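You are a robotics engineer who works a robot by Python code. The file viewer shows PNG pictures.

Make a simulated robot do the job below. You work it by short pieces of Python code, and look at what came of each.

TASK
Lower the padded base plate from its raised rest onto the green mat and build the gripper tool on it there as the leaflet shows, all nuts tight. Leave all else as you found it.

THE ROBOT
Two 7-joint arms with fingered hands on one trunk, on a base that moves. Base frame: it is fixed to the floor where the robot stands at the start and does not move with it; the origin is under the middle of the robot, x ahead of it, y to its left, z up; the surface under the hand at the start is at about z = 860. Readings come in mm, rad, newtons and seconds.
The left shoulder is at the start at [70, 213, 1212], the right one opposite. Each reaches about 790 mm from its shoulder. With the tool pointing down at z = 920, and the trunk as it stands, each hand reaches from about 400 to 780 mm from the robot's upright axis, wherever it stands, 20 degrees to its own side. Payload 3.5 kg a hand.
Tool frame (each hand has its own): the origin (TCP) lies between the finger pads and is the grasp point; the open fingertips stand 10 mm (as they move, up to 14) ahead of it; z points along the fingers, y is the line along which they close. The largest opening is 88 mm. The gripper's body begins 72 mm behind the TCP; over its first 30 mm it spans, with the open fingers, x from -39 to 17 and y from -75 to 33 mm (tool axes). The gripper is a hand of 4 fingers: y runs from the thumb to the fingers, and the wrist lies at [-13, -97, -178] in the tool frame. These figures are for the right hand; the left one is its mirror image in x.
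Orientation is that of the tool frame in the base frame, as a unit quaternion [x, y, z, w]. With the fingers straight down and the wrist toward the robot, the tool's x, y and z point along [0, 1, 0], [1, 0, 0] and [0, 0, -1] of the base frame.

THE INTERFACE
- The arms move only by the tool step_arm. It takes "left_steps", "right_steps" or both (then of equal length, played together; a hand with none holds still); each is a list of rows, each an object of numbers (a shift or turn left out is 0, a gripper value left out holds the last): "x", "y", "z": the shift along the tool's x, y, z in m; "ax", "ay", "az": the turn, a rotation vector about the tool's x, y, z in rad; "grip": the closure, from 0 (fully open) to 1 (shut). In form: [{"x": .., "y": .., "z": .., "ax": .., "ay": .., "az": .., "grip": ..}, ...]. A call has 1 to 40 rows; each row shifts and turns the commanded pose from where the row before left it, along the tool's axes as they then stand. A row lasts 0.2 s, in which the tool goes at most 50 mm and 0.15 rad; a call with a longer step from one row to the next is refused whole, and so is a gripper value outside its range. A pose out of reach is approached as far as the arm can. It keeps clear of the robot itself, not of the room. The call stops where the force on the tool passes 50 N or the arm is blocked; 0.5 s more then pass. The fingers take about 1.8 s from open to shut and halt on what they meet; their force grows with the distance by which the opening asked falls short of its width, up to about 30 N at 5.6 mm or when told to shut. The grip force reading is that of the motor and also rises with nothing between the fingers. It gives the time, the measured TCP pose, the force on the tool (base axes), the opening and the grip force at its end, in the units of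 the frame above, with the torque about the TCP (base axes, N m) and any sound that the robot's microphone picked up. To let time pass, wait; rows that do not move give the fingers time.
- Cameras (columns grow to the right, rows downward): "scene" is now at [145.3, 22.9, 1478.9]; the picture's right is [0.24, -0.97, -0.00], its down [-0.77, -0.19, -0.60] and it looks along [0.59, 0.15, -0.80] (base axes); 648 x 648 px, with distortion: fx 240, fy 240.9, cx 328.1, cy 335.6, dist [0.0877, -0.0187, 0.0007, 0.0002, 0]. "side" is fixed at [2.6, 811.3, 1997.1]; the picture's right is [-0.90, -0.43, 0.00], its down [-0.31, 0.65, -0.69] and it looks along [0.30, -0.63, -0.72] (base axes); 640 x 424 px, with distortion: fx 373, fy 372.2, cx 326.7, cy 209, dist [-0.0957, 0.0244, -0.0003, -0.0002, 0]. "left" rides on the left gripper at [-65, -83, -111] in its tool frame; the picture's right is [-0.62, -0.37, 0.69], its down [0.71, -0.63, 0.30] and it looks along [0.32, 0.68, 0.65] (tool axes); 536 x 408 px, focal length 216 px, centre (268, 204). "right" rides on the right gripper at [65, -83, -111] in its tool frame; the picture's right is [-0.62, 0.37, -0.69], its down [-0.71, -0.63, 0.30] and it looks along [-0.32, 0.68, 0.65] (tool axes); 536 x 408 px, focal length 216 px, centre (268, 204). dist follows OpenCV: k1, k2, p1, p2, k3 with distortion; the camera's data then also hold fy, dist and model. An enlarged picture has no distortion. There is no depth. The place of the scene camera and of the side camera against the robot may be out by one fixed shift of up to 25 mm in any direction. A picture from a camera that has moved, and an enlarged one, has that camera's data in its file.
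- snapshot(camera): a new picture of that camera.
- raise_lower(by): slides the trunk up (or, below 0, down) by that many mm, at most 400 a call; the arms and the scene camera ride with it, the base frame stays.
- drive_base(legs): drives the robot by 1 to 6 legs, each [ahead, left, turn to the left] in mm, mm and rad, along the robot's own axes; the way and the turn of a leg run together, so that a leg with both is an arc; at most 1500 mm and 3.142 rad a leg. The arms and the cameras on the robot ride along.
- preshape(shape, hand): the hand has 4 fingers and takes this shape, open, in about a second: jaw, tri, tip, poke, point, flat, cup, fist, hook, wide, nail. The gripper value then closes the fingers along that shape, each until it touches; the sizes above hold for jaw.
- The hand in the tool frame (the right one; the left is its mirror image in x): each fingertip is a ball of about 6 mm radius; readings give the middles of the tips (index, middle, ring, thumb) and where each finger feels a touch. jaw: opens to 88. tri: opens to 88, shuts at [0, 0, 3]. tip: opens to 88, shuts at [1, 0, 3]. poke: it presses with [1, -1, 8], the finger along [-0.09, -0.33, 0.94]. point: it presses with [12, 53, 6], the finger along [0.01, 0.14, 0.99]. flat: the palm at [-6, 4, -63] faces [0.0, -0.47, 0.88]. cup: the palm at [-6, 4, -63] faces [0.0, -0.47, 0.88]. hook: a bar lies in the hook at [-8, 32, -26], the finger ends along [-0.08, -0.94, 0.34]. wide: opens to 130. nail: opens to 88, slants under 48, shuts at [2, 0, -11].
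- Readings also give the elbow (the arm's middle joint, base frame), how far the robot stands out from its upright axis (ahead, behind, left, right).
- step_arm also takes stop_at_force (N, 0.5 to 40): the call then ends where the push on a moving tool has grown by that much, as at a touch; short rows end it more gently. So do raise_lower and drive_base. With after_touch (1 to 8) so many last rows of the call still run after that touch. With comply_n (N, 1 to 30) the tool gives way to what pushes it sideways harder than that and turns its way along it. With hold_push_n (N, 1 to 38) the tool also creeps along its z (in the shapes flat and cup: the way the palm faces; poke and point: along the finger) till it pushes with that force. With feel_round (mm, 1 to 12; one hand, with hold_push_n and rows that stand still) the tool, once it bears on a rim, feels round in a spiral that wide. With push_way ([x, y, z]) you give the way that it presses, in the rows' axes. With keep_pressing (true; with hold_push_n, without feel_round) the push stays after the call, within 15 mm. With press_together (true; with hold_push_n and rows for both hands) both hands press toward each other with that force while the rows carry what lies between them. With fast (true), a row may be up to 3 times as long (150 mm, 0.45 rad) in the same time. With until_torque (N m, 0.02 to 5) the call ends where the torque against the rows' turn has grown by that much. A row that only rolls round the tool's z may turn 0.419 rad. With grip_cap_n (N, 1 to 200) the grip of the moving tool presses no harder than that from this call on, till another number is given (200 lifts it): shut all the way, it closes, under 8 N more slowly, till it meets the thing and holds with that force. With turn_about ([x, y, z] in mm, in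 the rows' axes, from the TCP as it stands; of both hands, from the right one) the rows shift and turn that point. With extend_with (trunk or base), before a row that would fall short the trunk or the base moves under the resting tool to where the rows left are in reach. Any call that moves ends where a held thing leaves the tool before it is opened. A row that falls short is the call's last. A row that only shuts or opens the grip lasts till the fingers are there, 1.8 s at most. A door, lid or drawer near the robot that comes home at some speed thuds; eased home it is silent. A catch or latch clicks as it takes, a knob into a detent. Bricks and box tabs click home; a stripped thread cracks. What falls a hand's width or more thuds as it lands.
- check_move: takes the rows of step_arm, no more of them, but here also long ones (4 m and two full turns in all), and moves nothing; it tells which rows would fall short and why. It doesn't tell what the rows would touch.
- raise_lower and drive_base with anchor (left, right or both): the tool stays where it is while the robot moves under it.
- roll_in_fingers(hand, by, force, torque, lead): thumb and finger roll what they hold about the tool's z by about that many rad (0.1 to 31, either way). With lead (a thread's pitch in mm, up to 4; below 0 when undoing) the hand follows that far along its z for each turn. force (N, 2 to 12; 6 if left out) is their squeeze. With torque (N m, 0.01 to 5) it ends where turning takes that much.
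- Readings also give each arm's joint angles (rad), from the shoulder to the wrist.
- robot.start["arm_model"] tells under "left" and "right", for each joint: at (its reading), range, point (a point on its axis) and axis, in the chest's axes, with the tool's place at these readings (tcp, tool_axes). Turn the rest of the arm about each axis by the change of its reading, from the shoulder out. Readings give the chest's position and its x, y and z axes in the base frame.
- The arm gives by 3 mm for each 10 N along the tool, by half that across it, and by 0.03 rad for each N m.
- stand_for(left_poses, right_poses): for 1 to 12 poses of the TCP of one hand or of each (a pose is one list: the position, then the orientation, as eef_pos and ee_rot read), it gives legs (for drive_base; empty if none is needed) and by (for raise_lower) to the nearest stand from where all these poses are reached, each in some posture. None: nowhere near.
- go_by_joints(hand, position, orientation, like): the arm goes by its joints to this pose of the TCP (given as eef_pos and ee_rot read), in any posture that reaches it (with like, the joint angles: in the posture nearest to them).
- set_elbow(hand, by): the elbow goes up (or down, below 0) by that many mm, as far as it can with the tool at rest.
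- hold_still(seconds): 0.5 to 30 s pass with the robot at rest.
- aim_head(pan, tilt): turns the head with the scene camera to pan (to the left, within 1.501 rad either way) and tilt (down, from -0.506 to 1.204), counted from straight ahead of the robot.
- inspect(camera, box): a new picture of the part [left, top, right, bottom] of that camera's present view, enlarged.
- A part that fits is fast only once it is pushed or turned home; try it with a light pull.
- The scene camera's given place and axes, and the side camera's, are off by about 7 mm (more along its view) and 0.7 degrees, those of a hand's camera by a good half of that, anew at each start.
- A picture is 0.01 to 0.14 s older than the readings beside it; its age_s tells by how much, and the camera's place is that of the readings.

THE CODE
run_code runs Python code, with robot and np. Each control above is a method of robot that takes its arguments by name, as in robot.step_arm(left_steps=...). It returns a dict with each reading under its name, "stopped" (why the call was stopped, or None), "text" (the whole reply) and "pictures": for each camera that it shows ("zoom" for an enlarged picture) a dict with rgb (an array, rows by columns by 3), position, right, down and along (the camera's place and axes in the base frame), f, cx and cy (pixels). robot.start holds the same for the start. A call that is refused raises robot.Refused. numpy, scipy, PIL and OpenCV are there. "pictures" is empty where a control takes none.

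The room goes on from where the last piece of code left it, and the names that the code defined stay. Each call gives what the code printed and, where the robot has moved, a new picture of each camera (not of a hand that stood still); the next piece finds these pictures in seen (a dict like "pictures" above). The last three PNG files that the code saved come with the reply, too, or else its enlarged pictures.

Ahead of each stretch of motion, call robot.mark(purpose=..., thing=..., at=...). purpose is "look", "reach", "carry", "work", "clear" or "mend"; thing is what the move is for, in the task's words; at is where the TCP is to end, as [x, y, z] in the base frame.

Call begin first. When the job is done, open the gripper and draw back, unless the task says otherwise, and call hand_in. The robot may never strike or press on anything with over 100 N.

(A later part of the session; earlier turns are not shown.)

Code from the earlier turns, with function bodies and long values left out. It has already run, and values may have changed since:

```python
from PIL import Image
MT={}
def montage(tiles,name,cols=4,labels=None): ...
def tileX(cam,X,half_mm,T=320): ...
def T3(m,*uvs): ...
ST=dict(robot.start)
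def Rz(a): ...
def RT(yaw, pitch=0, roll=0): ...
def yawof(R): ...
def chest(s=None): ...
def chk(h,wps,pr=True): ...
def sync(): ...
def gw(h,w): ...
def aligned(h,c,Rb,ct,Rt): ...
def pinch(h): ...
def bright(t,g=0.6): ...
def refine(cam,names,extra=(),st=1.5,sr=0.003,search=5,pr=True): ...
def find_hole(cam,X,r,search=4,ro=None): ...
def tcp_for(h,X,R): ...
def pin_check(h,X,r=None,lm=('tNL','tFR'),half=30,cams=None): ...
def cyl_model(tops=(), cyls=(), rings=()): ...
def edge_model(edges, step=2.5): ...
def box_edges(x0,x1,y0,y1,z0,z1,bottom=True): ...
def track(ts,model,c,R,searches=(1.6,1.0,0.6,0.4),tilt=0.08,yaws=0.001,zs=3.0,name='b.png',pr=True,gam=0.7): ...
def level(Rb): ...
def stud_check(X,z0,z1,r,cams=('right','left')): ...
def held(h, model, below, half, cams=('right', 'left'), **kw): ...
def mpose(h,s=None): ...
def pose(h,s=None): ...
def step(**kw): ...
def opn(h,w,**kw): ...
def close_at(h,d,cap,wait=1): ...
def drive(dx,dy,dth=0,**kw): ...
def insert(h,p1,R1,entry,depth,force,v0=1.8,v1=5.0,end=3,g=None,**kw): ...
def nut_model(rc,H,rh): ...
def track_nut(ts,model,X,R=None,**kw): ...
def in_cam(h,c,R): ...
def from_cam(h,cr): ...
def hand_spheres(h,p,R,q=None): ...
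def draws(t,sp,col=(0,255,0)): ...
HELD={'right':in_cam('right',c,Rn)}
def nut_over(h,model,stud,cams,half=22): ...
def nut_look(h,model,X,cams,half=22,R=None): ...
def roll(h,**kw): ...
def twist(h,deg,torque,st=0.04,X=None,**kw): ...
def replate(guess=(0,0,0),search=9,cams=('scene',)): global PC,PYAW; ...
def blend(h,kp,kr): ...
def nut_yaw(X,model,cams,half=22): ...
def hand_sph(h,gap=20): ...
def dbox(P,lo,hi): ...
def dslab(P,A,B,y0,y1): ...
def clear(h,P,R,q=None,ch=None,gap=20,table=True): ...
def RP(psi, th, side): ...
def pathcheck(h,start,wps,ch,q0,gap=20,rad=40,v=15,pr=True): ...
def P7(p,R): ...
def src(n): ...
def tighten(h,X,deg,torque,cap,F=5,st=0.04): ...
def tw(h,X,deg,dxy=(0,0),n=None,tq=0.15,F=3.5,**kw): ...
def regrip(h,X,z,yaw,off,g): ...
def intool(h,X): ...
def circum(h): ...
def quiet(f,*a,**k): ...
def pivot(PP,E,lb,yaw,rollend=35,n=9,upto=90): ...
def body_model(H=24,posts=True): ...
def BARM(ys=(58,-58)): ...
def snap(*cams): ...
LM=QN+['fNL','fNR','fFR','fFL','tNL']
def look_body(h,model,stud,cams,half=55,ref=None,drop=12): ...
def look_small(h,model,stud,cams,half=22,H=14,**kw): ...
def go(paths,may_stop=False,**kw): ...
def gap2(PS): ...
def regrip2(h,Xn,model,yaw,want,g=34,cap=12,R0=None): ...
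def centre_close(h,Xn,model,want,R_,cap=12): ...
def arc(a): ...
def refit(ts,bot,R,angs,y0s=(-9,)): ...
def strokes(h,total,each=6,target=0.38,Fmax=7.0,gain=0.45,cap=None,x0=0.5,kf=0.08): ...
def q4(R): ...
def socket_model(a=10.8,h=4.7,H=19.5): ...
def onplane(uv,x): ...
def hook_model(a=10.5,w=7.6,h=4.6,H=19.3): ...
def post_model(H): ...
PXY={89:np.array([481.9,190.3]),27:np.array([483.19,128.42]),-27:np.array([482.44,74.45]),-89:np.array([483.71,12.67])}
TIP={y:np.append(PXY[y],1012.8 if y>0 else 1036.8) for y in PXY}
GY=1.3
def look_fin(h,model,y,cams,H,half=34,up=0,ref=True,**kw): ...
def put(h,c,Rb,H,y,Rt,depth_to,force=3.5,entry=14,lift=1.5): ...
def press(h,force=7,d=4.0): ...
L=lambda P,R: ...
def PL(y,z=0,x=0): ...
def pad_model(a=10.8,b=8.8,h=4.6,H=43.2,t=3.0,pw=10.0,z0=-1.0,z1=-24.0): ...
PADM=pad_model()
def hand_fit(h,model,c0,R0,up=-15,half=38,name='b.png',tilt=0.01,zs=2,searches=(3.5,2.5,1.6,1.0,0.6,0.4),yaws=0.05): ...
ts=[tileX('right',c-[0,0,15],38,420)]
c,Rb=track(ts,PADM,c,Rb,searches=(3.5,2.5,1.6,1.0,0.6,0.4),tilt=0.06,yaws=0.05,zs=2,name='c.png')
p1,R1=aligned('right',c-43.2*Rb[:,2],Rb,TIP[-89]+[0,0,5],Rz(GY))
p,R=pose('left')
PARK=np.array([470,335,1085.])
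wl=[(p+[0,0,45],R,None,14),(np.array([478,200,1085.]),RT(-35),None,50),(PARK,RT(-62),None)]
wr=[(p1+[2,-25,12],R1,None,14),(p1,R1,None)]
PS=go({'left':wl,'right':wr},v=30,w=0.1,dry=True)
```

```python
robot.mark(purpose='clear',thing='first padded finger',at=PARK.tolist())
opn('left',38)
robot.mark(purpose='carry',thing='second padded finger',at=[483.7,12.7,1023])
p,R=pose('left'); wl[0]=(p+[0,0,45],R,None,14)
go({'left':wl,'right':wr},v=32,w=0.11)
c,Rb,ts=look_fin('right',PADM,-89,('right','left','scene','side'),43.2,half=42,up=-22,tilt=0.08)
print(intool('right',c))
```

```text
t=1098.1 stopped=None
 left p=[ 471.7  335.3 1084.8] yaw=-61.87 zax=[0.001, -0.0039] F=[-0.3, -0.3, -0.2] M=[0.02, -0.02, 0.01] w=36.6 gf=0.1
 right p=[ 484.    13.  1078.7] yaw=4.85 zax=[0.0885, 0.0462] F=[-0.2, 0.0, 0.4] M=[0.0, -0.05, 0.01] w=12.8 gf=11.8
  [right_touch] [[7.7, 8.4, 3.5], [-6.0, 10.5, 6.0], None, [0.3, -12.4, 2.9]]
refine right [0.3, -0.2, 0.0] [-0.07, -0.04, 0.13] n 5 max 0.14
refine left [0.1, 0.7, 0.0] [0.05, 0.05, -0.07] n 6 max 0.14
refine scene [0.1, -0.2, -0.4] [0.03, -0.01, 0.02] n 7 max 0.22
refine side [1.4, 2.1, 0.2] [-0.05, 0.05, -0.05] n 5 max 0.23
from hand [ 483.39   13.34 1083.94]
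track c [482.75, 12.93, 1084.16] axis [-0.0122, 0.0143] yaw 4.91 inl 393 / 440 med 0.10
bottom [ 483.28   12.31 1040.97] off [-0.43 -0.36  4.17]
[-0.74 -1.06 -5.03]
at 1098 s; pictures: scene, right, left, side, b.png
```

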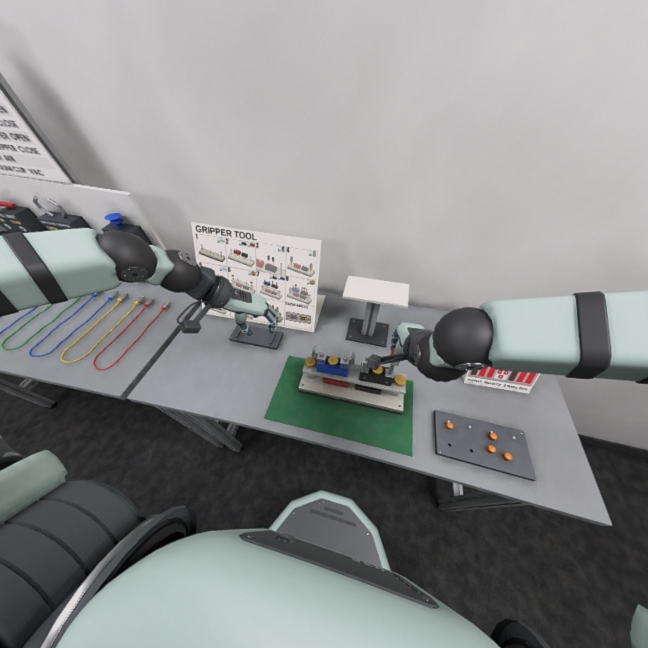

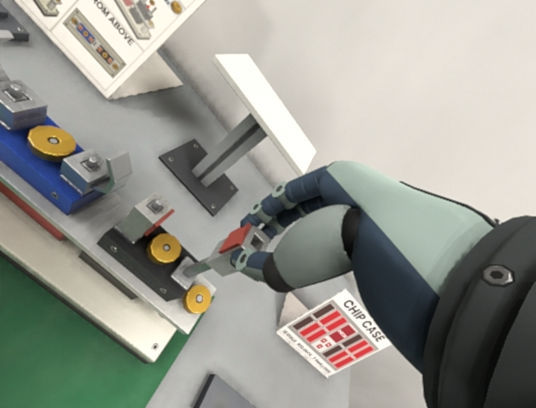

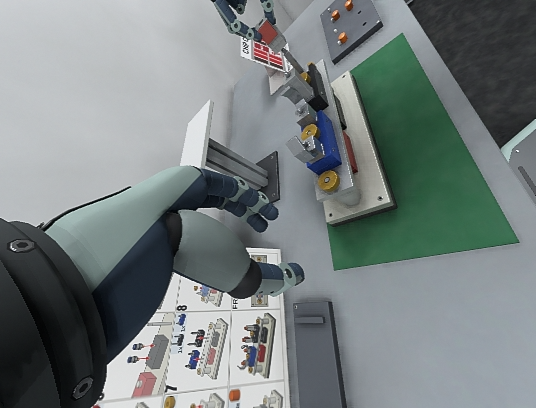

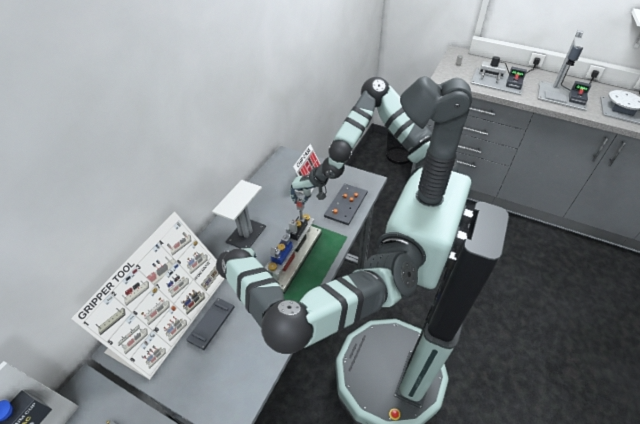

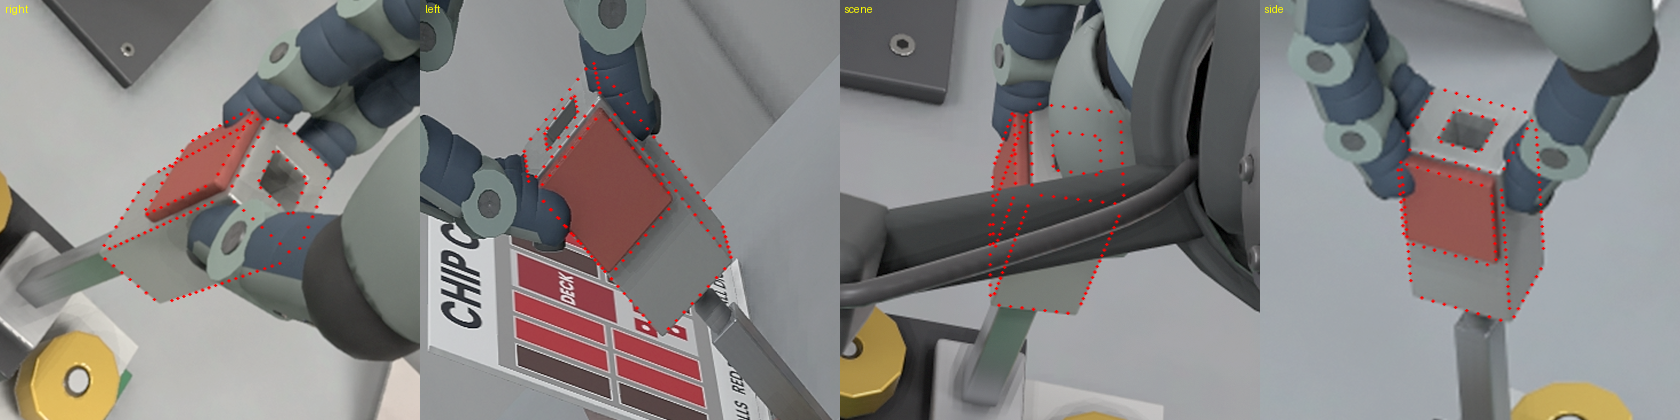

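```python
r=put('right',c,Rb,43.2,-89,Rz(GY),985.3)
c,Rb,ts=look_fin('right',PADM,-89,('right','left','side'),43.2,half=42,up=-22,tilt=0.06)
```

```text
shift [ 0.91 -0.26 -0.  ]
t=1103.8 stopped=stopped in row 26 (right hand): the force on the tool changed by as much as was asked; the commanded pose now lies on the row's line, as far along as the tool got
 right p=[ 485.3   12.8 1023.5] yaw=1.00 zax=[0.0828, 0.0559] F=[-1.6, -0.6, 1.2] M=[-0.04, 0.0, 0.01] w=12.8 gf=12.0
  [right_touch] [[7.4, 10.2, 2.0], [-7.9, 10.6, 6.7], None, [-0.4, -11.9, 2.6]]
went down 55.7 of 58.2
heard None
refine right [-0.4, 0.7, 0.1] [-0.01, -0.04, -0.01] n 5 max 0.13
refine left [-0.5, 0.4, 0.6] [0.06, 0.07, -0.09] n 6 max 0.18
refine side [1.3, 1.6, 0.4] [-0.03, 0.05, -0.05] n 5 max 0.31
from hand [ 483.95   12.05 1028.24]
track c [484.27, 12.61, 1028.55] axis [-0.0049, 0.0115] yaw 2.47 inl 295 / 335 med 0.11
bottom [484.49  12.11 985.35] off [  0.78  -0.56 -51.45]
at 1104 s; pictures: scene, right, side, b.png
```

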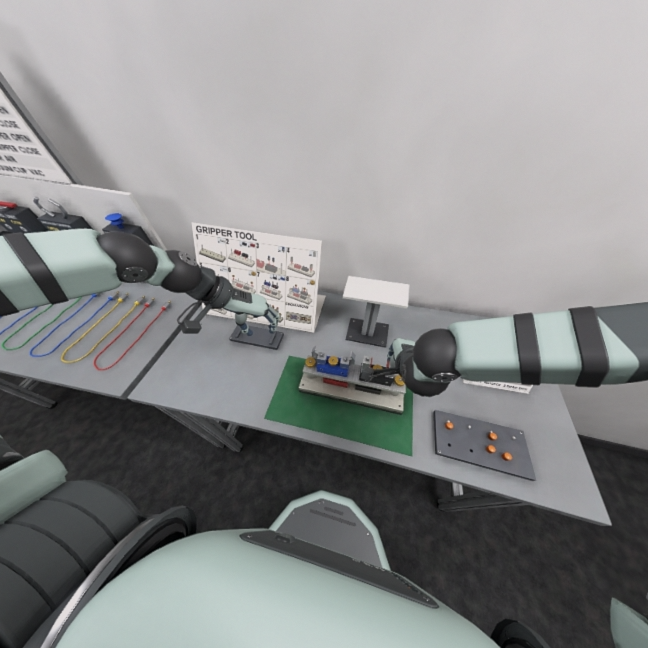

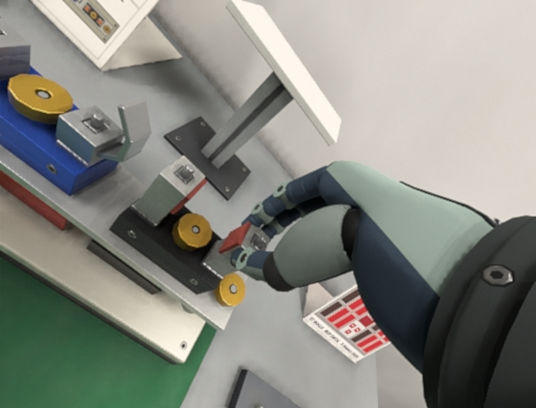

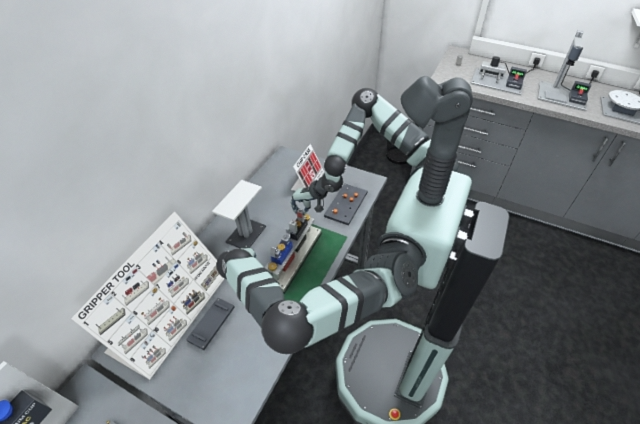

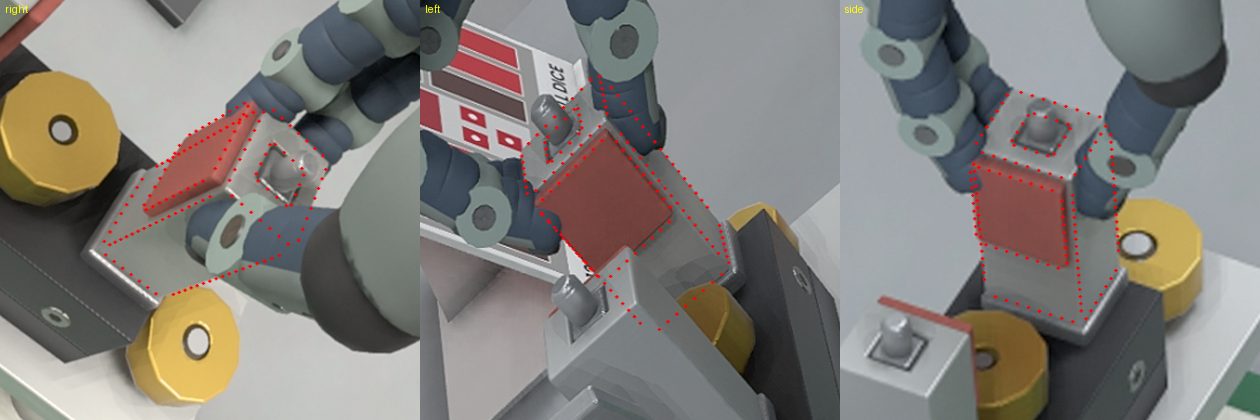

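```python
robot.mark(purpose='clear',thing='second padded finger',at=[484,12,1070])
opn('right',38)
sync(); refine('scene',LM); refine('side',LM,st=3); refine('left',LM)
CP=[(426.5,-162.3),(426,-262),(394,-253),(386,-286)]
tt=[tileX(c_,[x,y,882],18,320) for c_ in ('scene','side','left') for x,y in CP]
montage([bright(t,0.85) for t in tt],'a.png',cols=4)
r=robot.inspect(camera='scene',box=[228,292,324,335]); Image.fromarray(r['pictures']['zoom']['rgb']).resize((1296,1296),Image.LANCZOS).save('c.png')
```

```text
refine scene [0.1, -0.4, -0.3] [0.03, -0.0, 0.02] n 7 max 0.14
refine side [1.1, 2.1, 0.4] [-0.05, 0.04, -0.05] n 5 max 0.27
refine left [-0.5, 0.4, 0.5] [0.06, 0.06, -0.09] n 6 max 0.19
at 1105 s; pictures: scene, right, side, a.png, c.png
```

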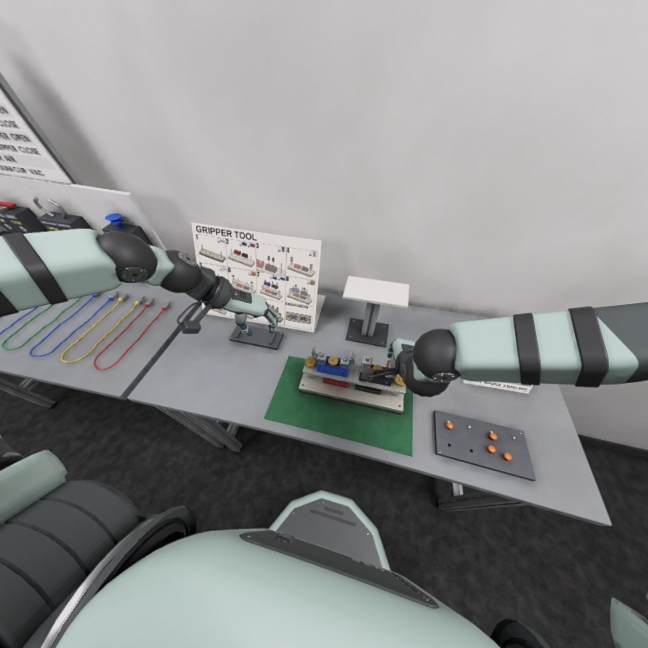

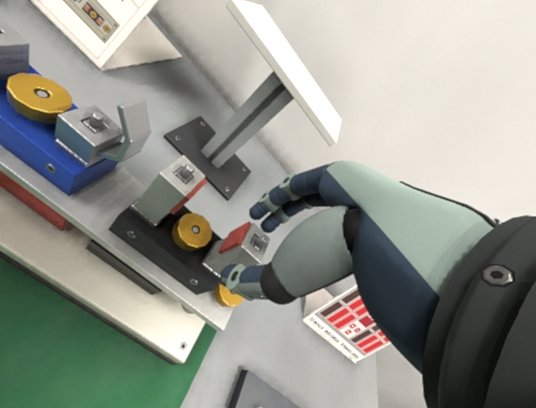

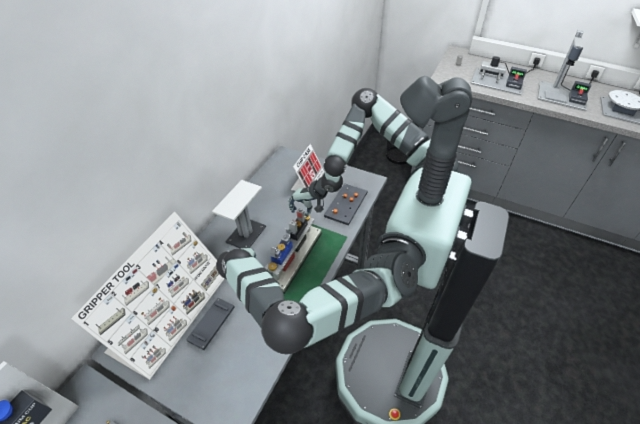

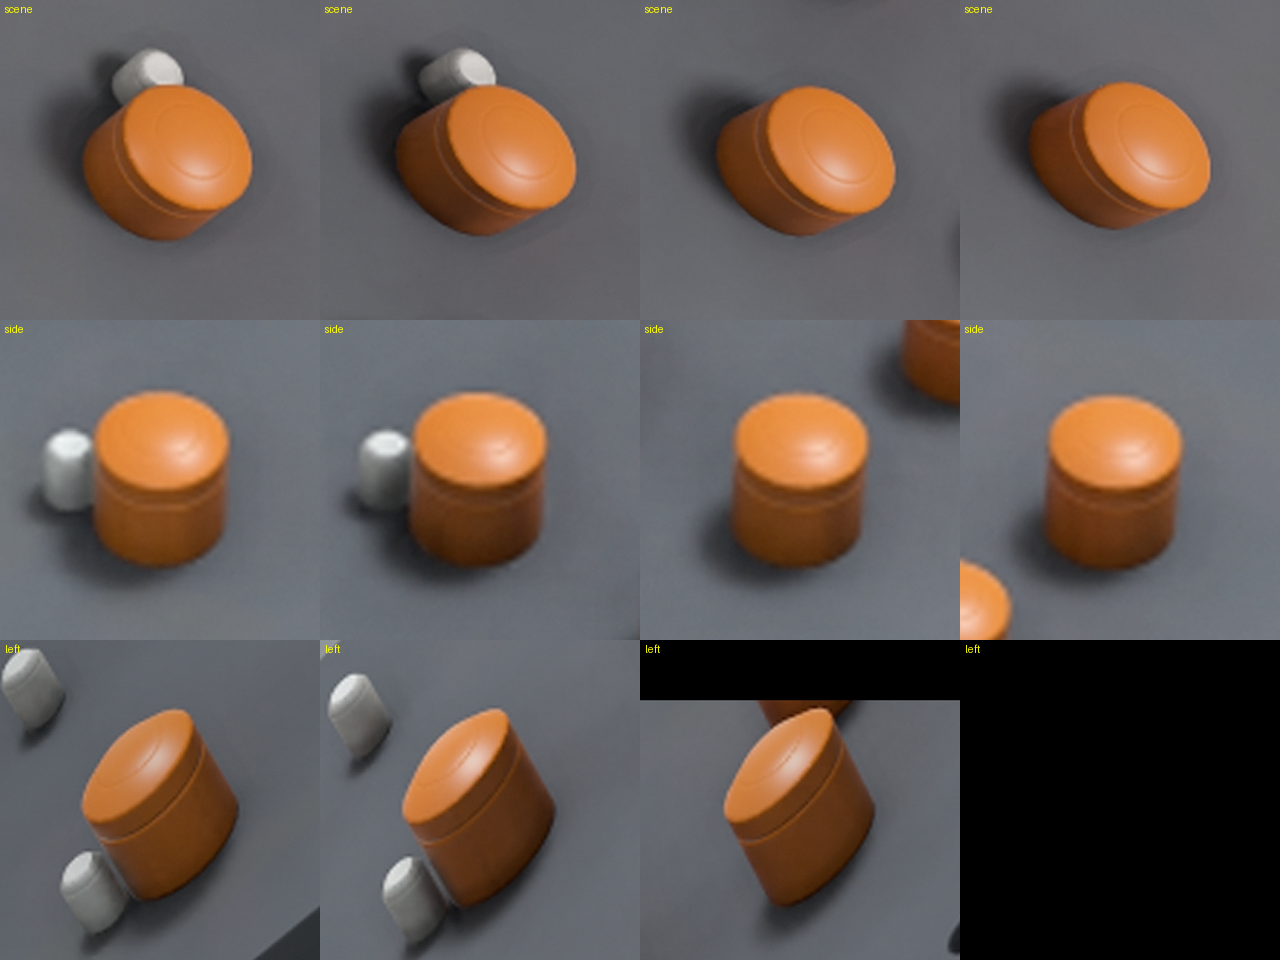

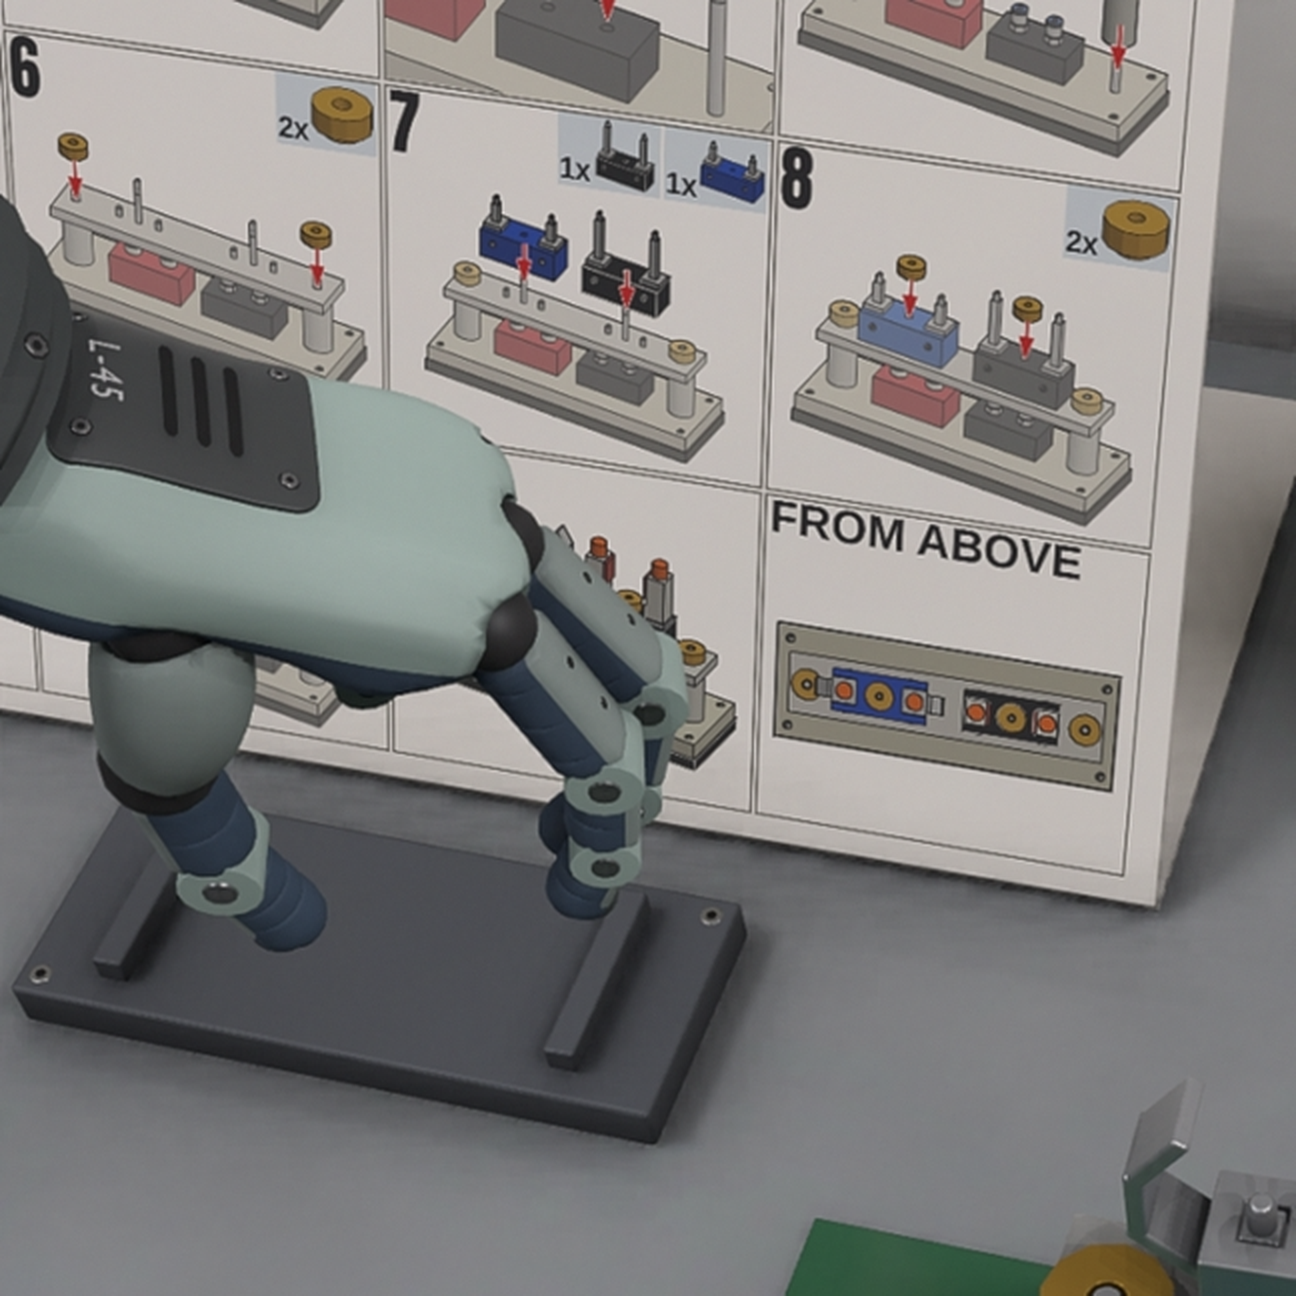

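```python
for r_,H_ in ((7.5,13),(7.7,13),(7.9,13),(7.7,12),(7.7,14)):
    CAPM=cyl_model(tops=[(0,r_)],cyls=[(-0.5,-H_+0.5,r_)],rings=[(-H_,r_)])
    print(r_,H_,end=' '); track([tt[0],tt[4],tt[8]],CAPM,np.array([426.5,-162.3,888.]),np.eye(3),searches=(2.5,1.6,1.0,0.6,0.4),tilt=0.002,zs=3)
print(T3('a.png',(189,147),(162,441),(138,766)))
print('peg',T3('a.png',(158,68),(69,443),(84,869)),T3('a.png',(473,68),(387,443),(404,873)))
```

```text
7.5 13 track c [427.0, -163.72, 886.98] axis [-0.0035, 0.0001] yaw 0.00 inl 201 / 204 med 0.05
7.7 13 track c [427.15, -163.92, 886.93] axis [-0.0011, -0.0003] yaw -0.00 inl 179 / 203 med 0.12
7.9 13 track c [427.4, -163.94, 886.96] axis [-0.0158, -0.0266] yaw -0.01 inl 133 / 159 med 0.10
7.7 12 track c [427.03, -163.89, 886.68] axis [0.0009, -0.0376] yaw 0.00 inl 185 / 202 med 0.13
7.7 14 track c [426.84, -163.1, 888.23] axis [-0.0289, 0.0727] yaw 0.06 inl 149 / 168 med 0.09
(array([ 426.97, -163.9 ,  886.68]), [0.1, 0.1, 0.1])
peg (array([ 437.9 , -162.88,  881.72]), [0.3, 0.4, 0.6]) (array([ 437.7 , -263.01,  881.72]), [0.3, 0.2, 0.5])
at 1105 s; pictures: b.png
```

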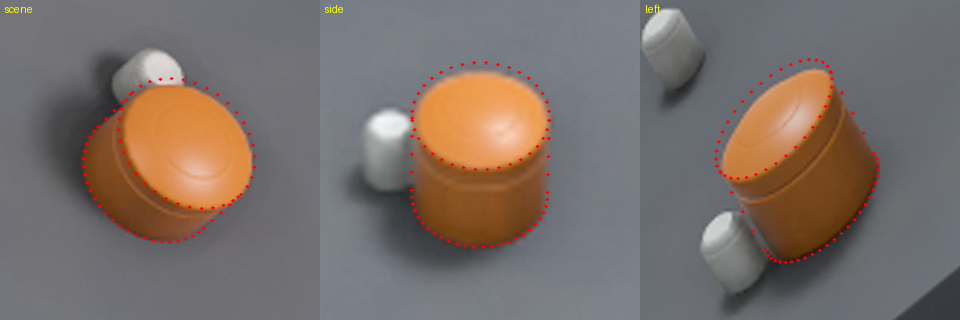

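```python
CAPM=cyl_model(tops=[(0,7.5)],cyls=[(-0.5,-12.5,7.5)],rings=[(-13,7.5)])
CAPS=[]
for k,(x,y) in enumerate(CP):
    c,_=track([tt[k],tt[4+k]],CAPM,np.array([x+0.5,y-1.5,887.]),np.eye(3),searches=(2.5,1.6,1.0,0.6,0.4),tilt=0.002,zs=1); CAPS.append(c)
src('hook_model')
wantC=np.array([-0.2,-0.6,-2.4])
Rg=RT(15); Pg=CAPS[3]-Rg@wantC
p,R=pose('right')
wr=[(p+[0,0,36],R,None,12),(np.array([450,-110,1040.]),RT(8),None,60),(Pg+[3,12,70],Rg,gw('right',30),30),(Pg+[0,0,16],Rg,gw('right',30))]
pathcheck('right',(p,R),wr,chest(),ST['right_joint angles'],gap=24)
Rq=RT(-6); Pq=TIP[89]+[0,0,4+13]-Rq@wantC
chk('right',wr+[(Pg,Rg),(Pg+[0,0,100],Rg),(np.array([440,-60,1075.]),RT(8)),(Pq+[0,-10,50],Rq),(Pq,Rq),(Pq-[0,0,14],Rq)])
```

```text
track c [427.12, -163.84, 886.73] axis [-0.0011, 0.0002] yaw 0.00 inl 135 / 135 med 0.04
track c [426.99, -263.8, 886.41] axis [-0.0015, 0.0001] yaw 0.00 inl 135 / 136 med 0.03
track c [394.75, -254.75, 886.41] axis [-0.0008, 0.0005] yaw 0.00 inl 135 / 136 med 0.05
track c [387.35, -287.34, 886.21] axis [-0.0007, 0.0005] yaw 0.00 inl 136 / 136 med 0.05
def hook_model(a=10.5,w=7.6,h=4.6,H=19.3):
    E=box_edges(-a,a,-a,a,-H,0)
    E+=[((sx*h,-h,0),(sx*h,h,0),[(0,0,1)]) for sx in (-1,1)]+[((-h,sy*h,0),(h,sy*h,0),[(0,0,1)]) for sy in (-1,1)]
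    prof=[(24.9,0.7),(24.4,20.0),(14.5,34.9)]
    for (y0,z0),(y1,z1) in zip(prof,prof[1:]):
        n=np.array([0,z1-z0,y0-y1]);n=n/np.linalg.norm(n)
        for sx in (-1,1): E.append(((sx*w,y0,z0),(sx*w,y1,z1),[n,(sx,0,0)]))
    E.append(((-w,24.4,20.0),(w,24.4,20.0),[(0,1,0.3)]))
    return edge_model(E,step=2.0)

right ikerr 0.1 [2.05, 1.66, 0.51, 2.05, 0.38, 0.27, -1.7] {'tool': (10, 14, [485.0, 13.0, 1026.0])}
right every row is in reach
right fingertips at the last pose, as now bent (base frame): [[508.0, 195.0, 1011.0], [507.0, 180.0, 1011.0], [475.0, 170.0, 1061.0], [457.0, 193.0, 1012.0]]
at 1105 s; pictures: scene, side, b.png
```

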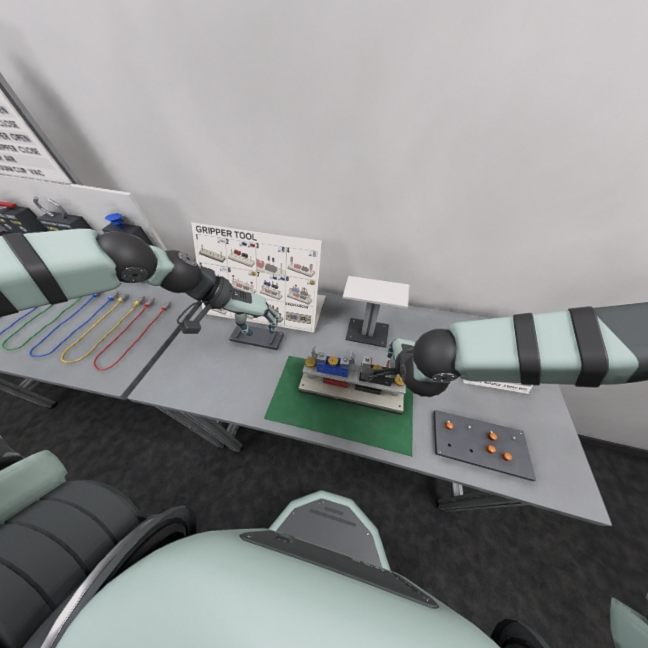

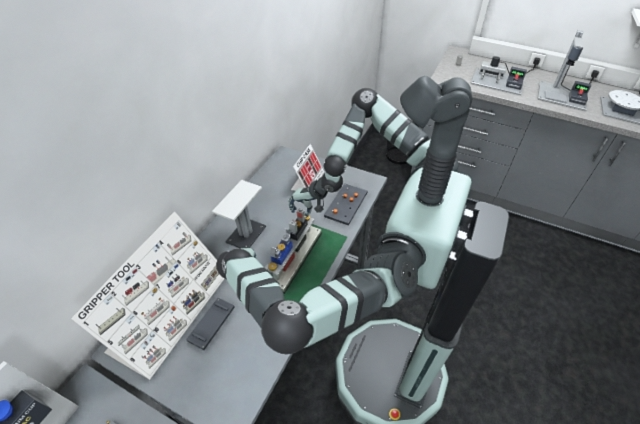

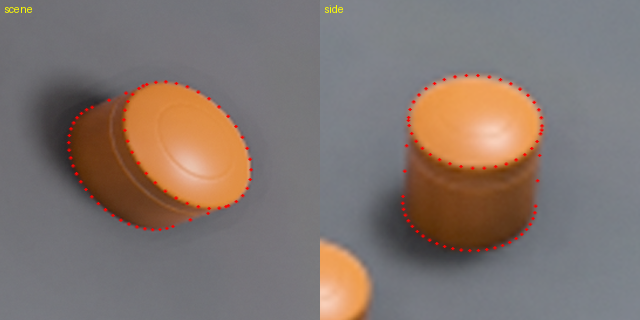

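```python
wantC=np.array([-0.2,0.4,-2.4]); Pg=CAPS[3]-Rg@wantC
wr=[(p+[0,0,36],R,None,12),(np.array([450,-110,1040.]),RT(8),None,60),(Pg+[3,12,70],Rg,gw('right',32),30),(Pg+[0,0,16],Rg,gw('right',32))]
robot.mark(purpose='reach',thing='first orange cap',at=Pg.tolist())
go({'right':wr},v=30,w=0.1)
snap('right','scene','side','left')
c1,_=hand_fit('right',CAPM,CAPS[3],np.eye(3),up=-6,half=24,tilt=0.003,zs=1.5,yaws=0.001)
print(ST['right_fingertips'])
refine('scene',LM); refine('side',LM,st=3); refine('left',LM)
for y,Rt in ((-27,Rz(GY+180)),(-89,Rz(GY))):
    c=np.append(PXY[y],1028.5); ts=[tileX(c_,c+[0,0,-16],38,420) for c_ in ('scene','left','side')]
    track(ts,PADM,c,Rt,searches=(1.6,1.0,0.6,0.4),tilt=0.03,yaws=0.05,zs=2,name='a.png' if y==-27 else 'c.png')
```

```text
t=1109.7 stopped=None
 right p=[ 386.1 -286.1  900.6] yaw=15.11 zax=[-0.0048, 0.0036] F=[0.5, 0.1, 0.6] M=[0.03, -0.01, 0.02] w=32.4 gf=0.1
track c [389.27, -285.8, 886.29] axis [0.0002, -0.0007] yaw 0.00 inl 66 / 68 med 0.03
right in tool [-0.52  0.4  13.27]
[[7.0, 22.1, 2.7], [-7.7, 22.5, 2.9], [-21.6, -5.6, -46.5], [0.3, -21.9, 3.4]]
refine scene [0.2, -0.1, -0.2] [0.02, 0.01, 0.01] n 7 max 0.14
refine side [1.1, 1.7, 0.5] [-0.03, 0.04, -0.05] n 5 max 0.29
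refine left [0.8, 0.7, 0.2] [0.06, 0.06, -0.07] n 6 max 0.17
track c [482.39, 74.27, 1028.62] axis [0.0021, 0.0022] yaw -178.54 inl 326 / 335 med 0.09
track c [484.33, 12.69, 1028.43] axis [0.0175, -0.0277] yaw 1.92 inl 334 / 387 med 0.11
at 1110 s; pictures: scene, right, side, b.png, a.png, c.png
```

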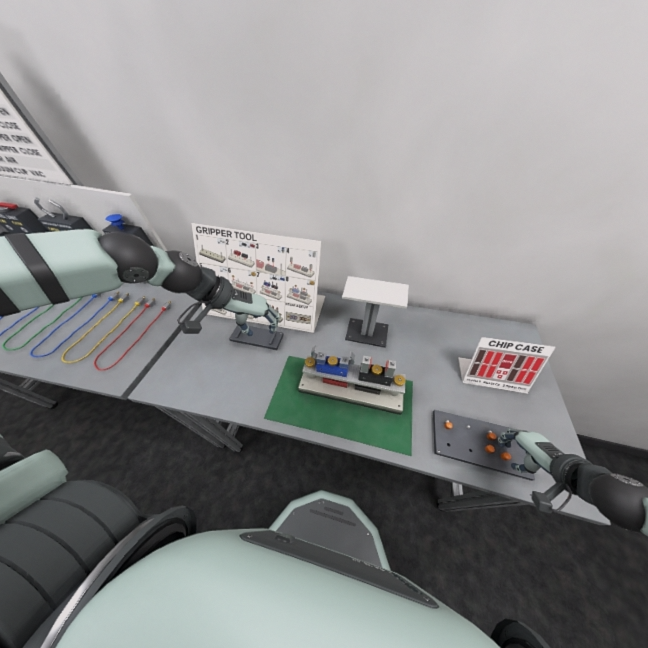

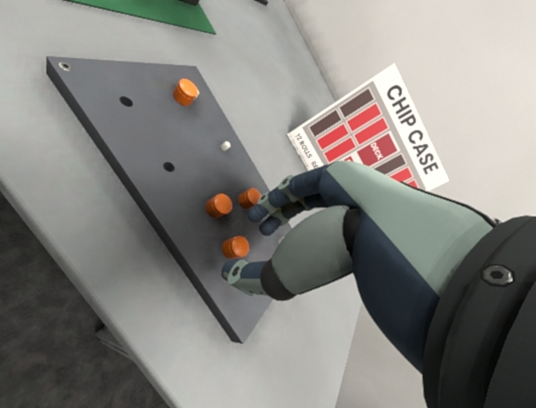

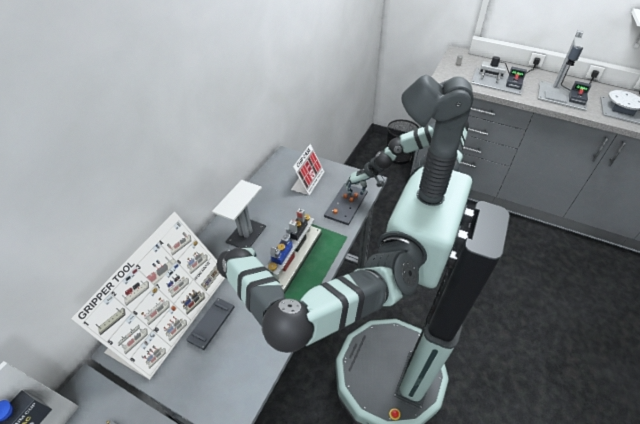

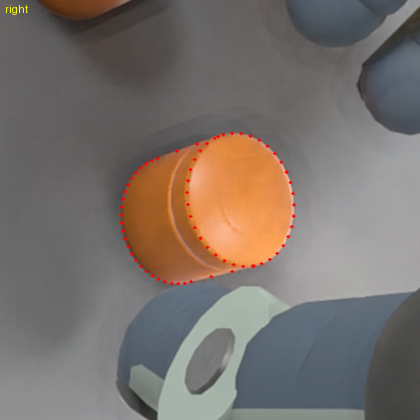

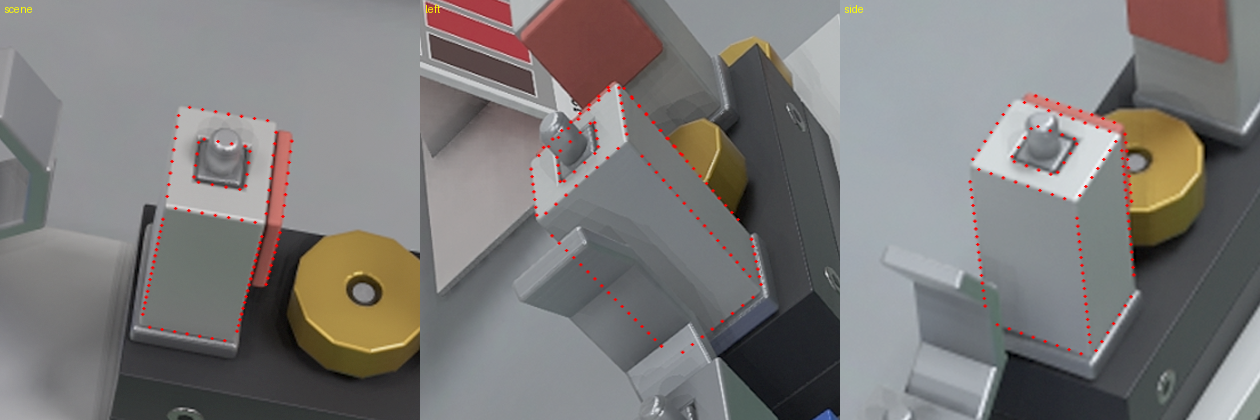

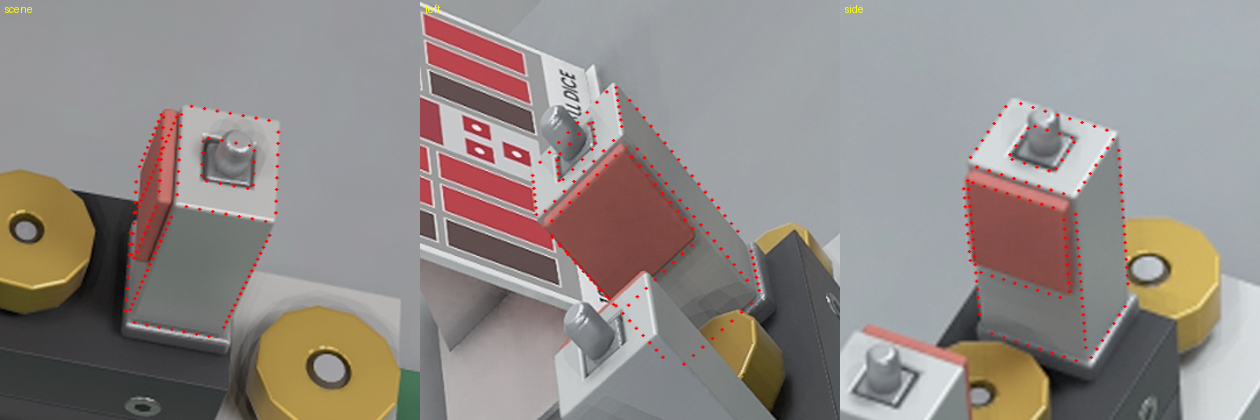

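```python
PINM=cyl_model(tops=[(0,2.0)],cyls=[(-1.6,-6.5,2.85)])
allt=[]; TIP2={}
for y in (89,27,-27,-89):
    ts=[tileX(c_,TIP[y]-[0,0,4],12,300) for c_ in ('scene','left','side')]
    c,_=track(ts,PINM,TIP[y],np.eye(3),searches=(0.9,0.6,0.4),tilt=0.002,zs=0.5,name='a.png'); TIP2[y]=c; print(y,(c-TIP[y]).round(2))
    allt+=MT['a.png'][0]
montage(allt,'a.png',cols=6)
def cap_grip(c1,Rg,cap=10):
    p,R=mpose('right'); d=R@(intool('right',c1)-wantC); print('shift',d.round(2))
    go({'right':[(p+[d[0],d[1],-5],Rg,None,3),(p+d,Rg,None)]},v=6,w=0.05,acc=2,stop_at_force=4)
    snap('right'); c2,_=hand_fit('right',CAPM,p+R@(intool('right',c1)),np.eye(3),up=-6,half=24,tilt=0.003,zs=1.5,yaws=0.001,searches=(2.5,1.6,1.0,0.6,0.4))
    return c2
c2=cap_grip(c1,Rg)
```

```text
track c [481.52, 190.32, 1012.92] axis [-0.0003, -0.0002] yaw -0.00 inl 114 / 118 med 0.10
89 [-0.38  0.02  0.12]
track c [483.16, 128.48, 1012.81] axis [-0.0003, 0.0002] yaw 0.00 inl 109 / 116 med 0.11
27 [-0.03  0.06  0.01]
track c [482.33, 74.48, 1036.97] axis [-0.0004, 0.0003] yaw 0.00 inl 108 / 124 med 0.14
-27 [-0.11  0.03  0.17]
track c [483.81, 12.52, 1036.95] axis [-0.0007, 0.0003] yaw 0.00 inl 115 / 123 med 0.14
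-89 [ 0.1  -0.15  0.15]
shift [  0.    -0.25 -15.67]
t=1111.2 stopped=None
 right p=[ 385.7 -286.1  884. ] yaw=15.12 zax=[-0.0064, 0.0049] F=[-0.7, -0.1, -1.0] M=[-0.01, -0.01, -0.01] w=32.4 gf=0.1
track c [386.83, -285.71, 902.35] axis [0.0002, -0.0003] yaw 0.00 inl 32 / 39 med 0.12
right in tool [ -0.12  -1.32 -18.69]
at 1111 s; pictures: scene, right, side, a.png, b.png
```

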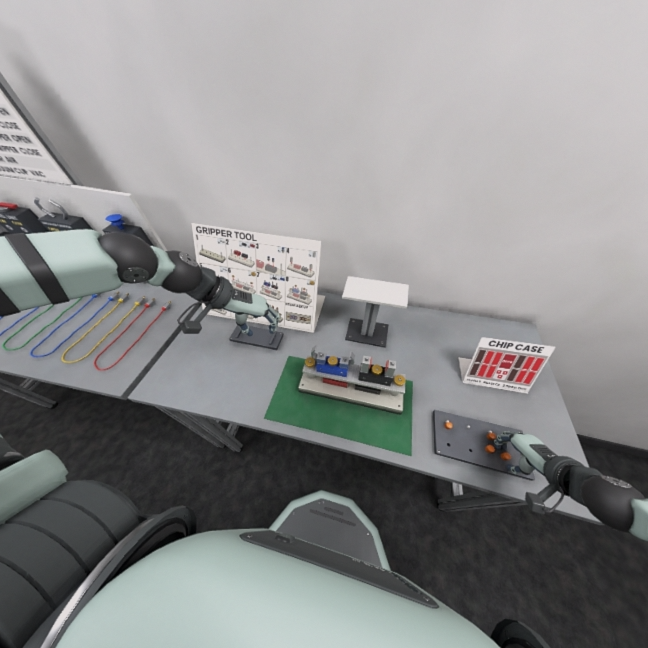

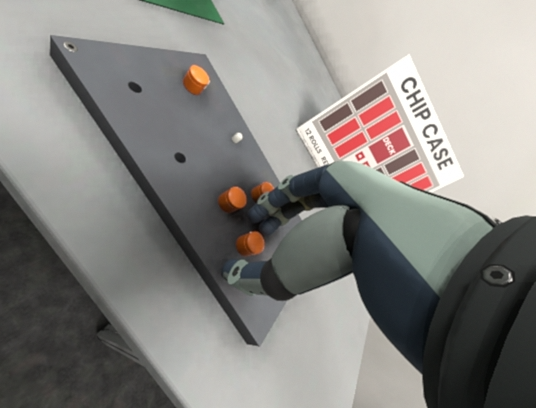

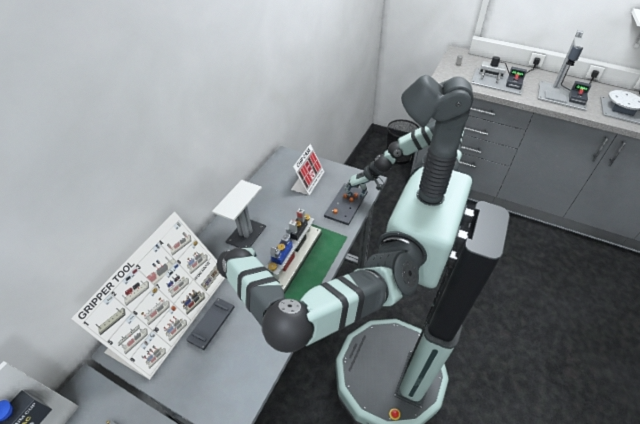

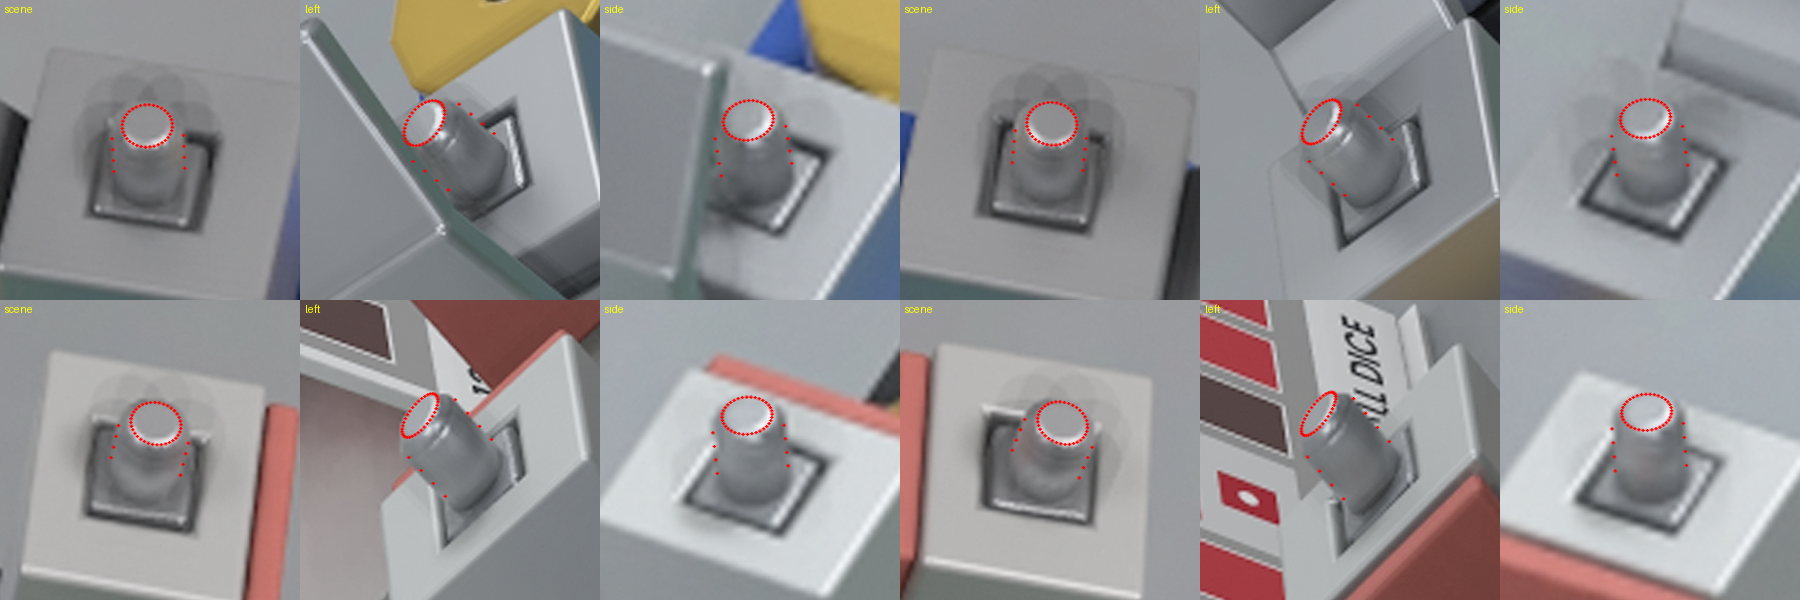

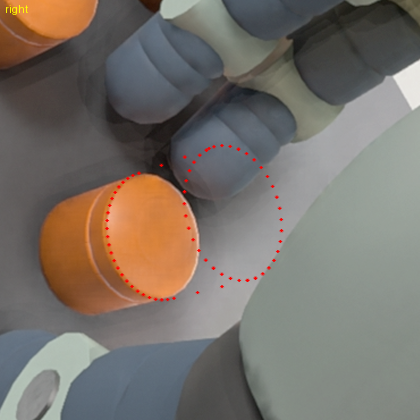

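```python
for y in TIP2: TIP[y]=TIP2[y]; PXY[y]=TIP2[y][:2]
def cap_fit(tilt=0.003,name='b.png',X=None):
    p,R=pose('right'); X=wantC if X is None else X
    c,Rb=hand_fit('right',CAPM,p+R@X,np.eye(3),up=-6,half=24,tilt=tilt,zs=1.5,yaws=0.001,searches=(2.5,1.6,1.0,0.6,0.4),name=name); return c,Rb
def cap_down(c1,Rg):
    p,R=mpose('right'); d=R@(intool('right',c1)-wantC); print('shift',d.round(2))
    go({'right':[(p+[d[0],d[1],-5],Rg,None,3),(p+d,Rg,None)]},v=6,w=0.05,acc=2,stop_at_force=4)
    snap('right'); return cap_fit()[0]
def cap_close(c2,cap=10):
    p,R=pose('right'); e=intool('right',c2)-wantC; assert np.abs(e).max()<2.5,e
    e=np.where(np.abs(e)>0.5,e,0)
    close_at('right',R@e,cap,wait=1); print(ST['right_fingertips'])
    snap('right'); c,Rb=cap_fit(tilt=0.05,name='c.png'); HELD['right']=in_cam('right',c,Rb); return c,Rb
c2,_=cap_fit()
c3,R3=cap_close(c2)
```

```text
track c [389.27, -286.6, 886.1] axis [-0.0003, -0.001] yaw -0.00 inl 65 / 68 med 0.03
right in tool [-1.65  0.84 -2.44]
t=1113.1 stopped=None
 right p=[ 386.4 -287.7  883.8] yaw=15.11 zax=[-0.006, 0.0021] F=[0.0, -0.9, 0.2] M=[0.01, 0.03, 0.01] w=8.8 gf=7.1
  [right_mean force] [0.27, 0.0, 0.12]
  [right_touch] [[4.4, 9.0, 3.1], [-4.5, 4.6, 2.9], None, [0.7, -5.4, 2.3]]
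[[6.4, 12.1, 2.9], [-6.3, 8.0, 2.5], [-20.8, -6.2, -48.7], [1.1, -10.2, 2.1]]
track c [389.35, -284.89, 887.86] axis [0.0878, 0.0373] yaw -0.09 inl 46 / 50 med 0.05
right in tool [ 1.92  2.3  -3.02]
at 1113 s; pictures: scene, right, side, b.png, c.png
```

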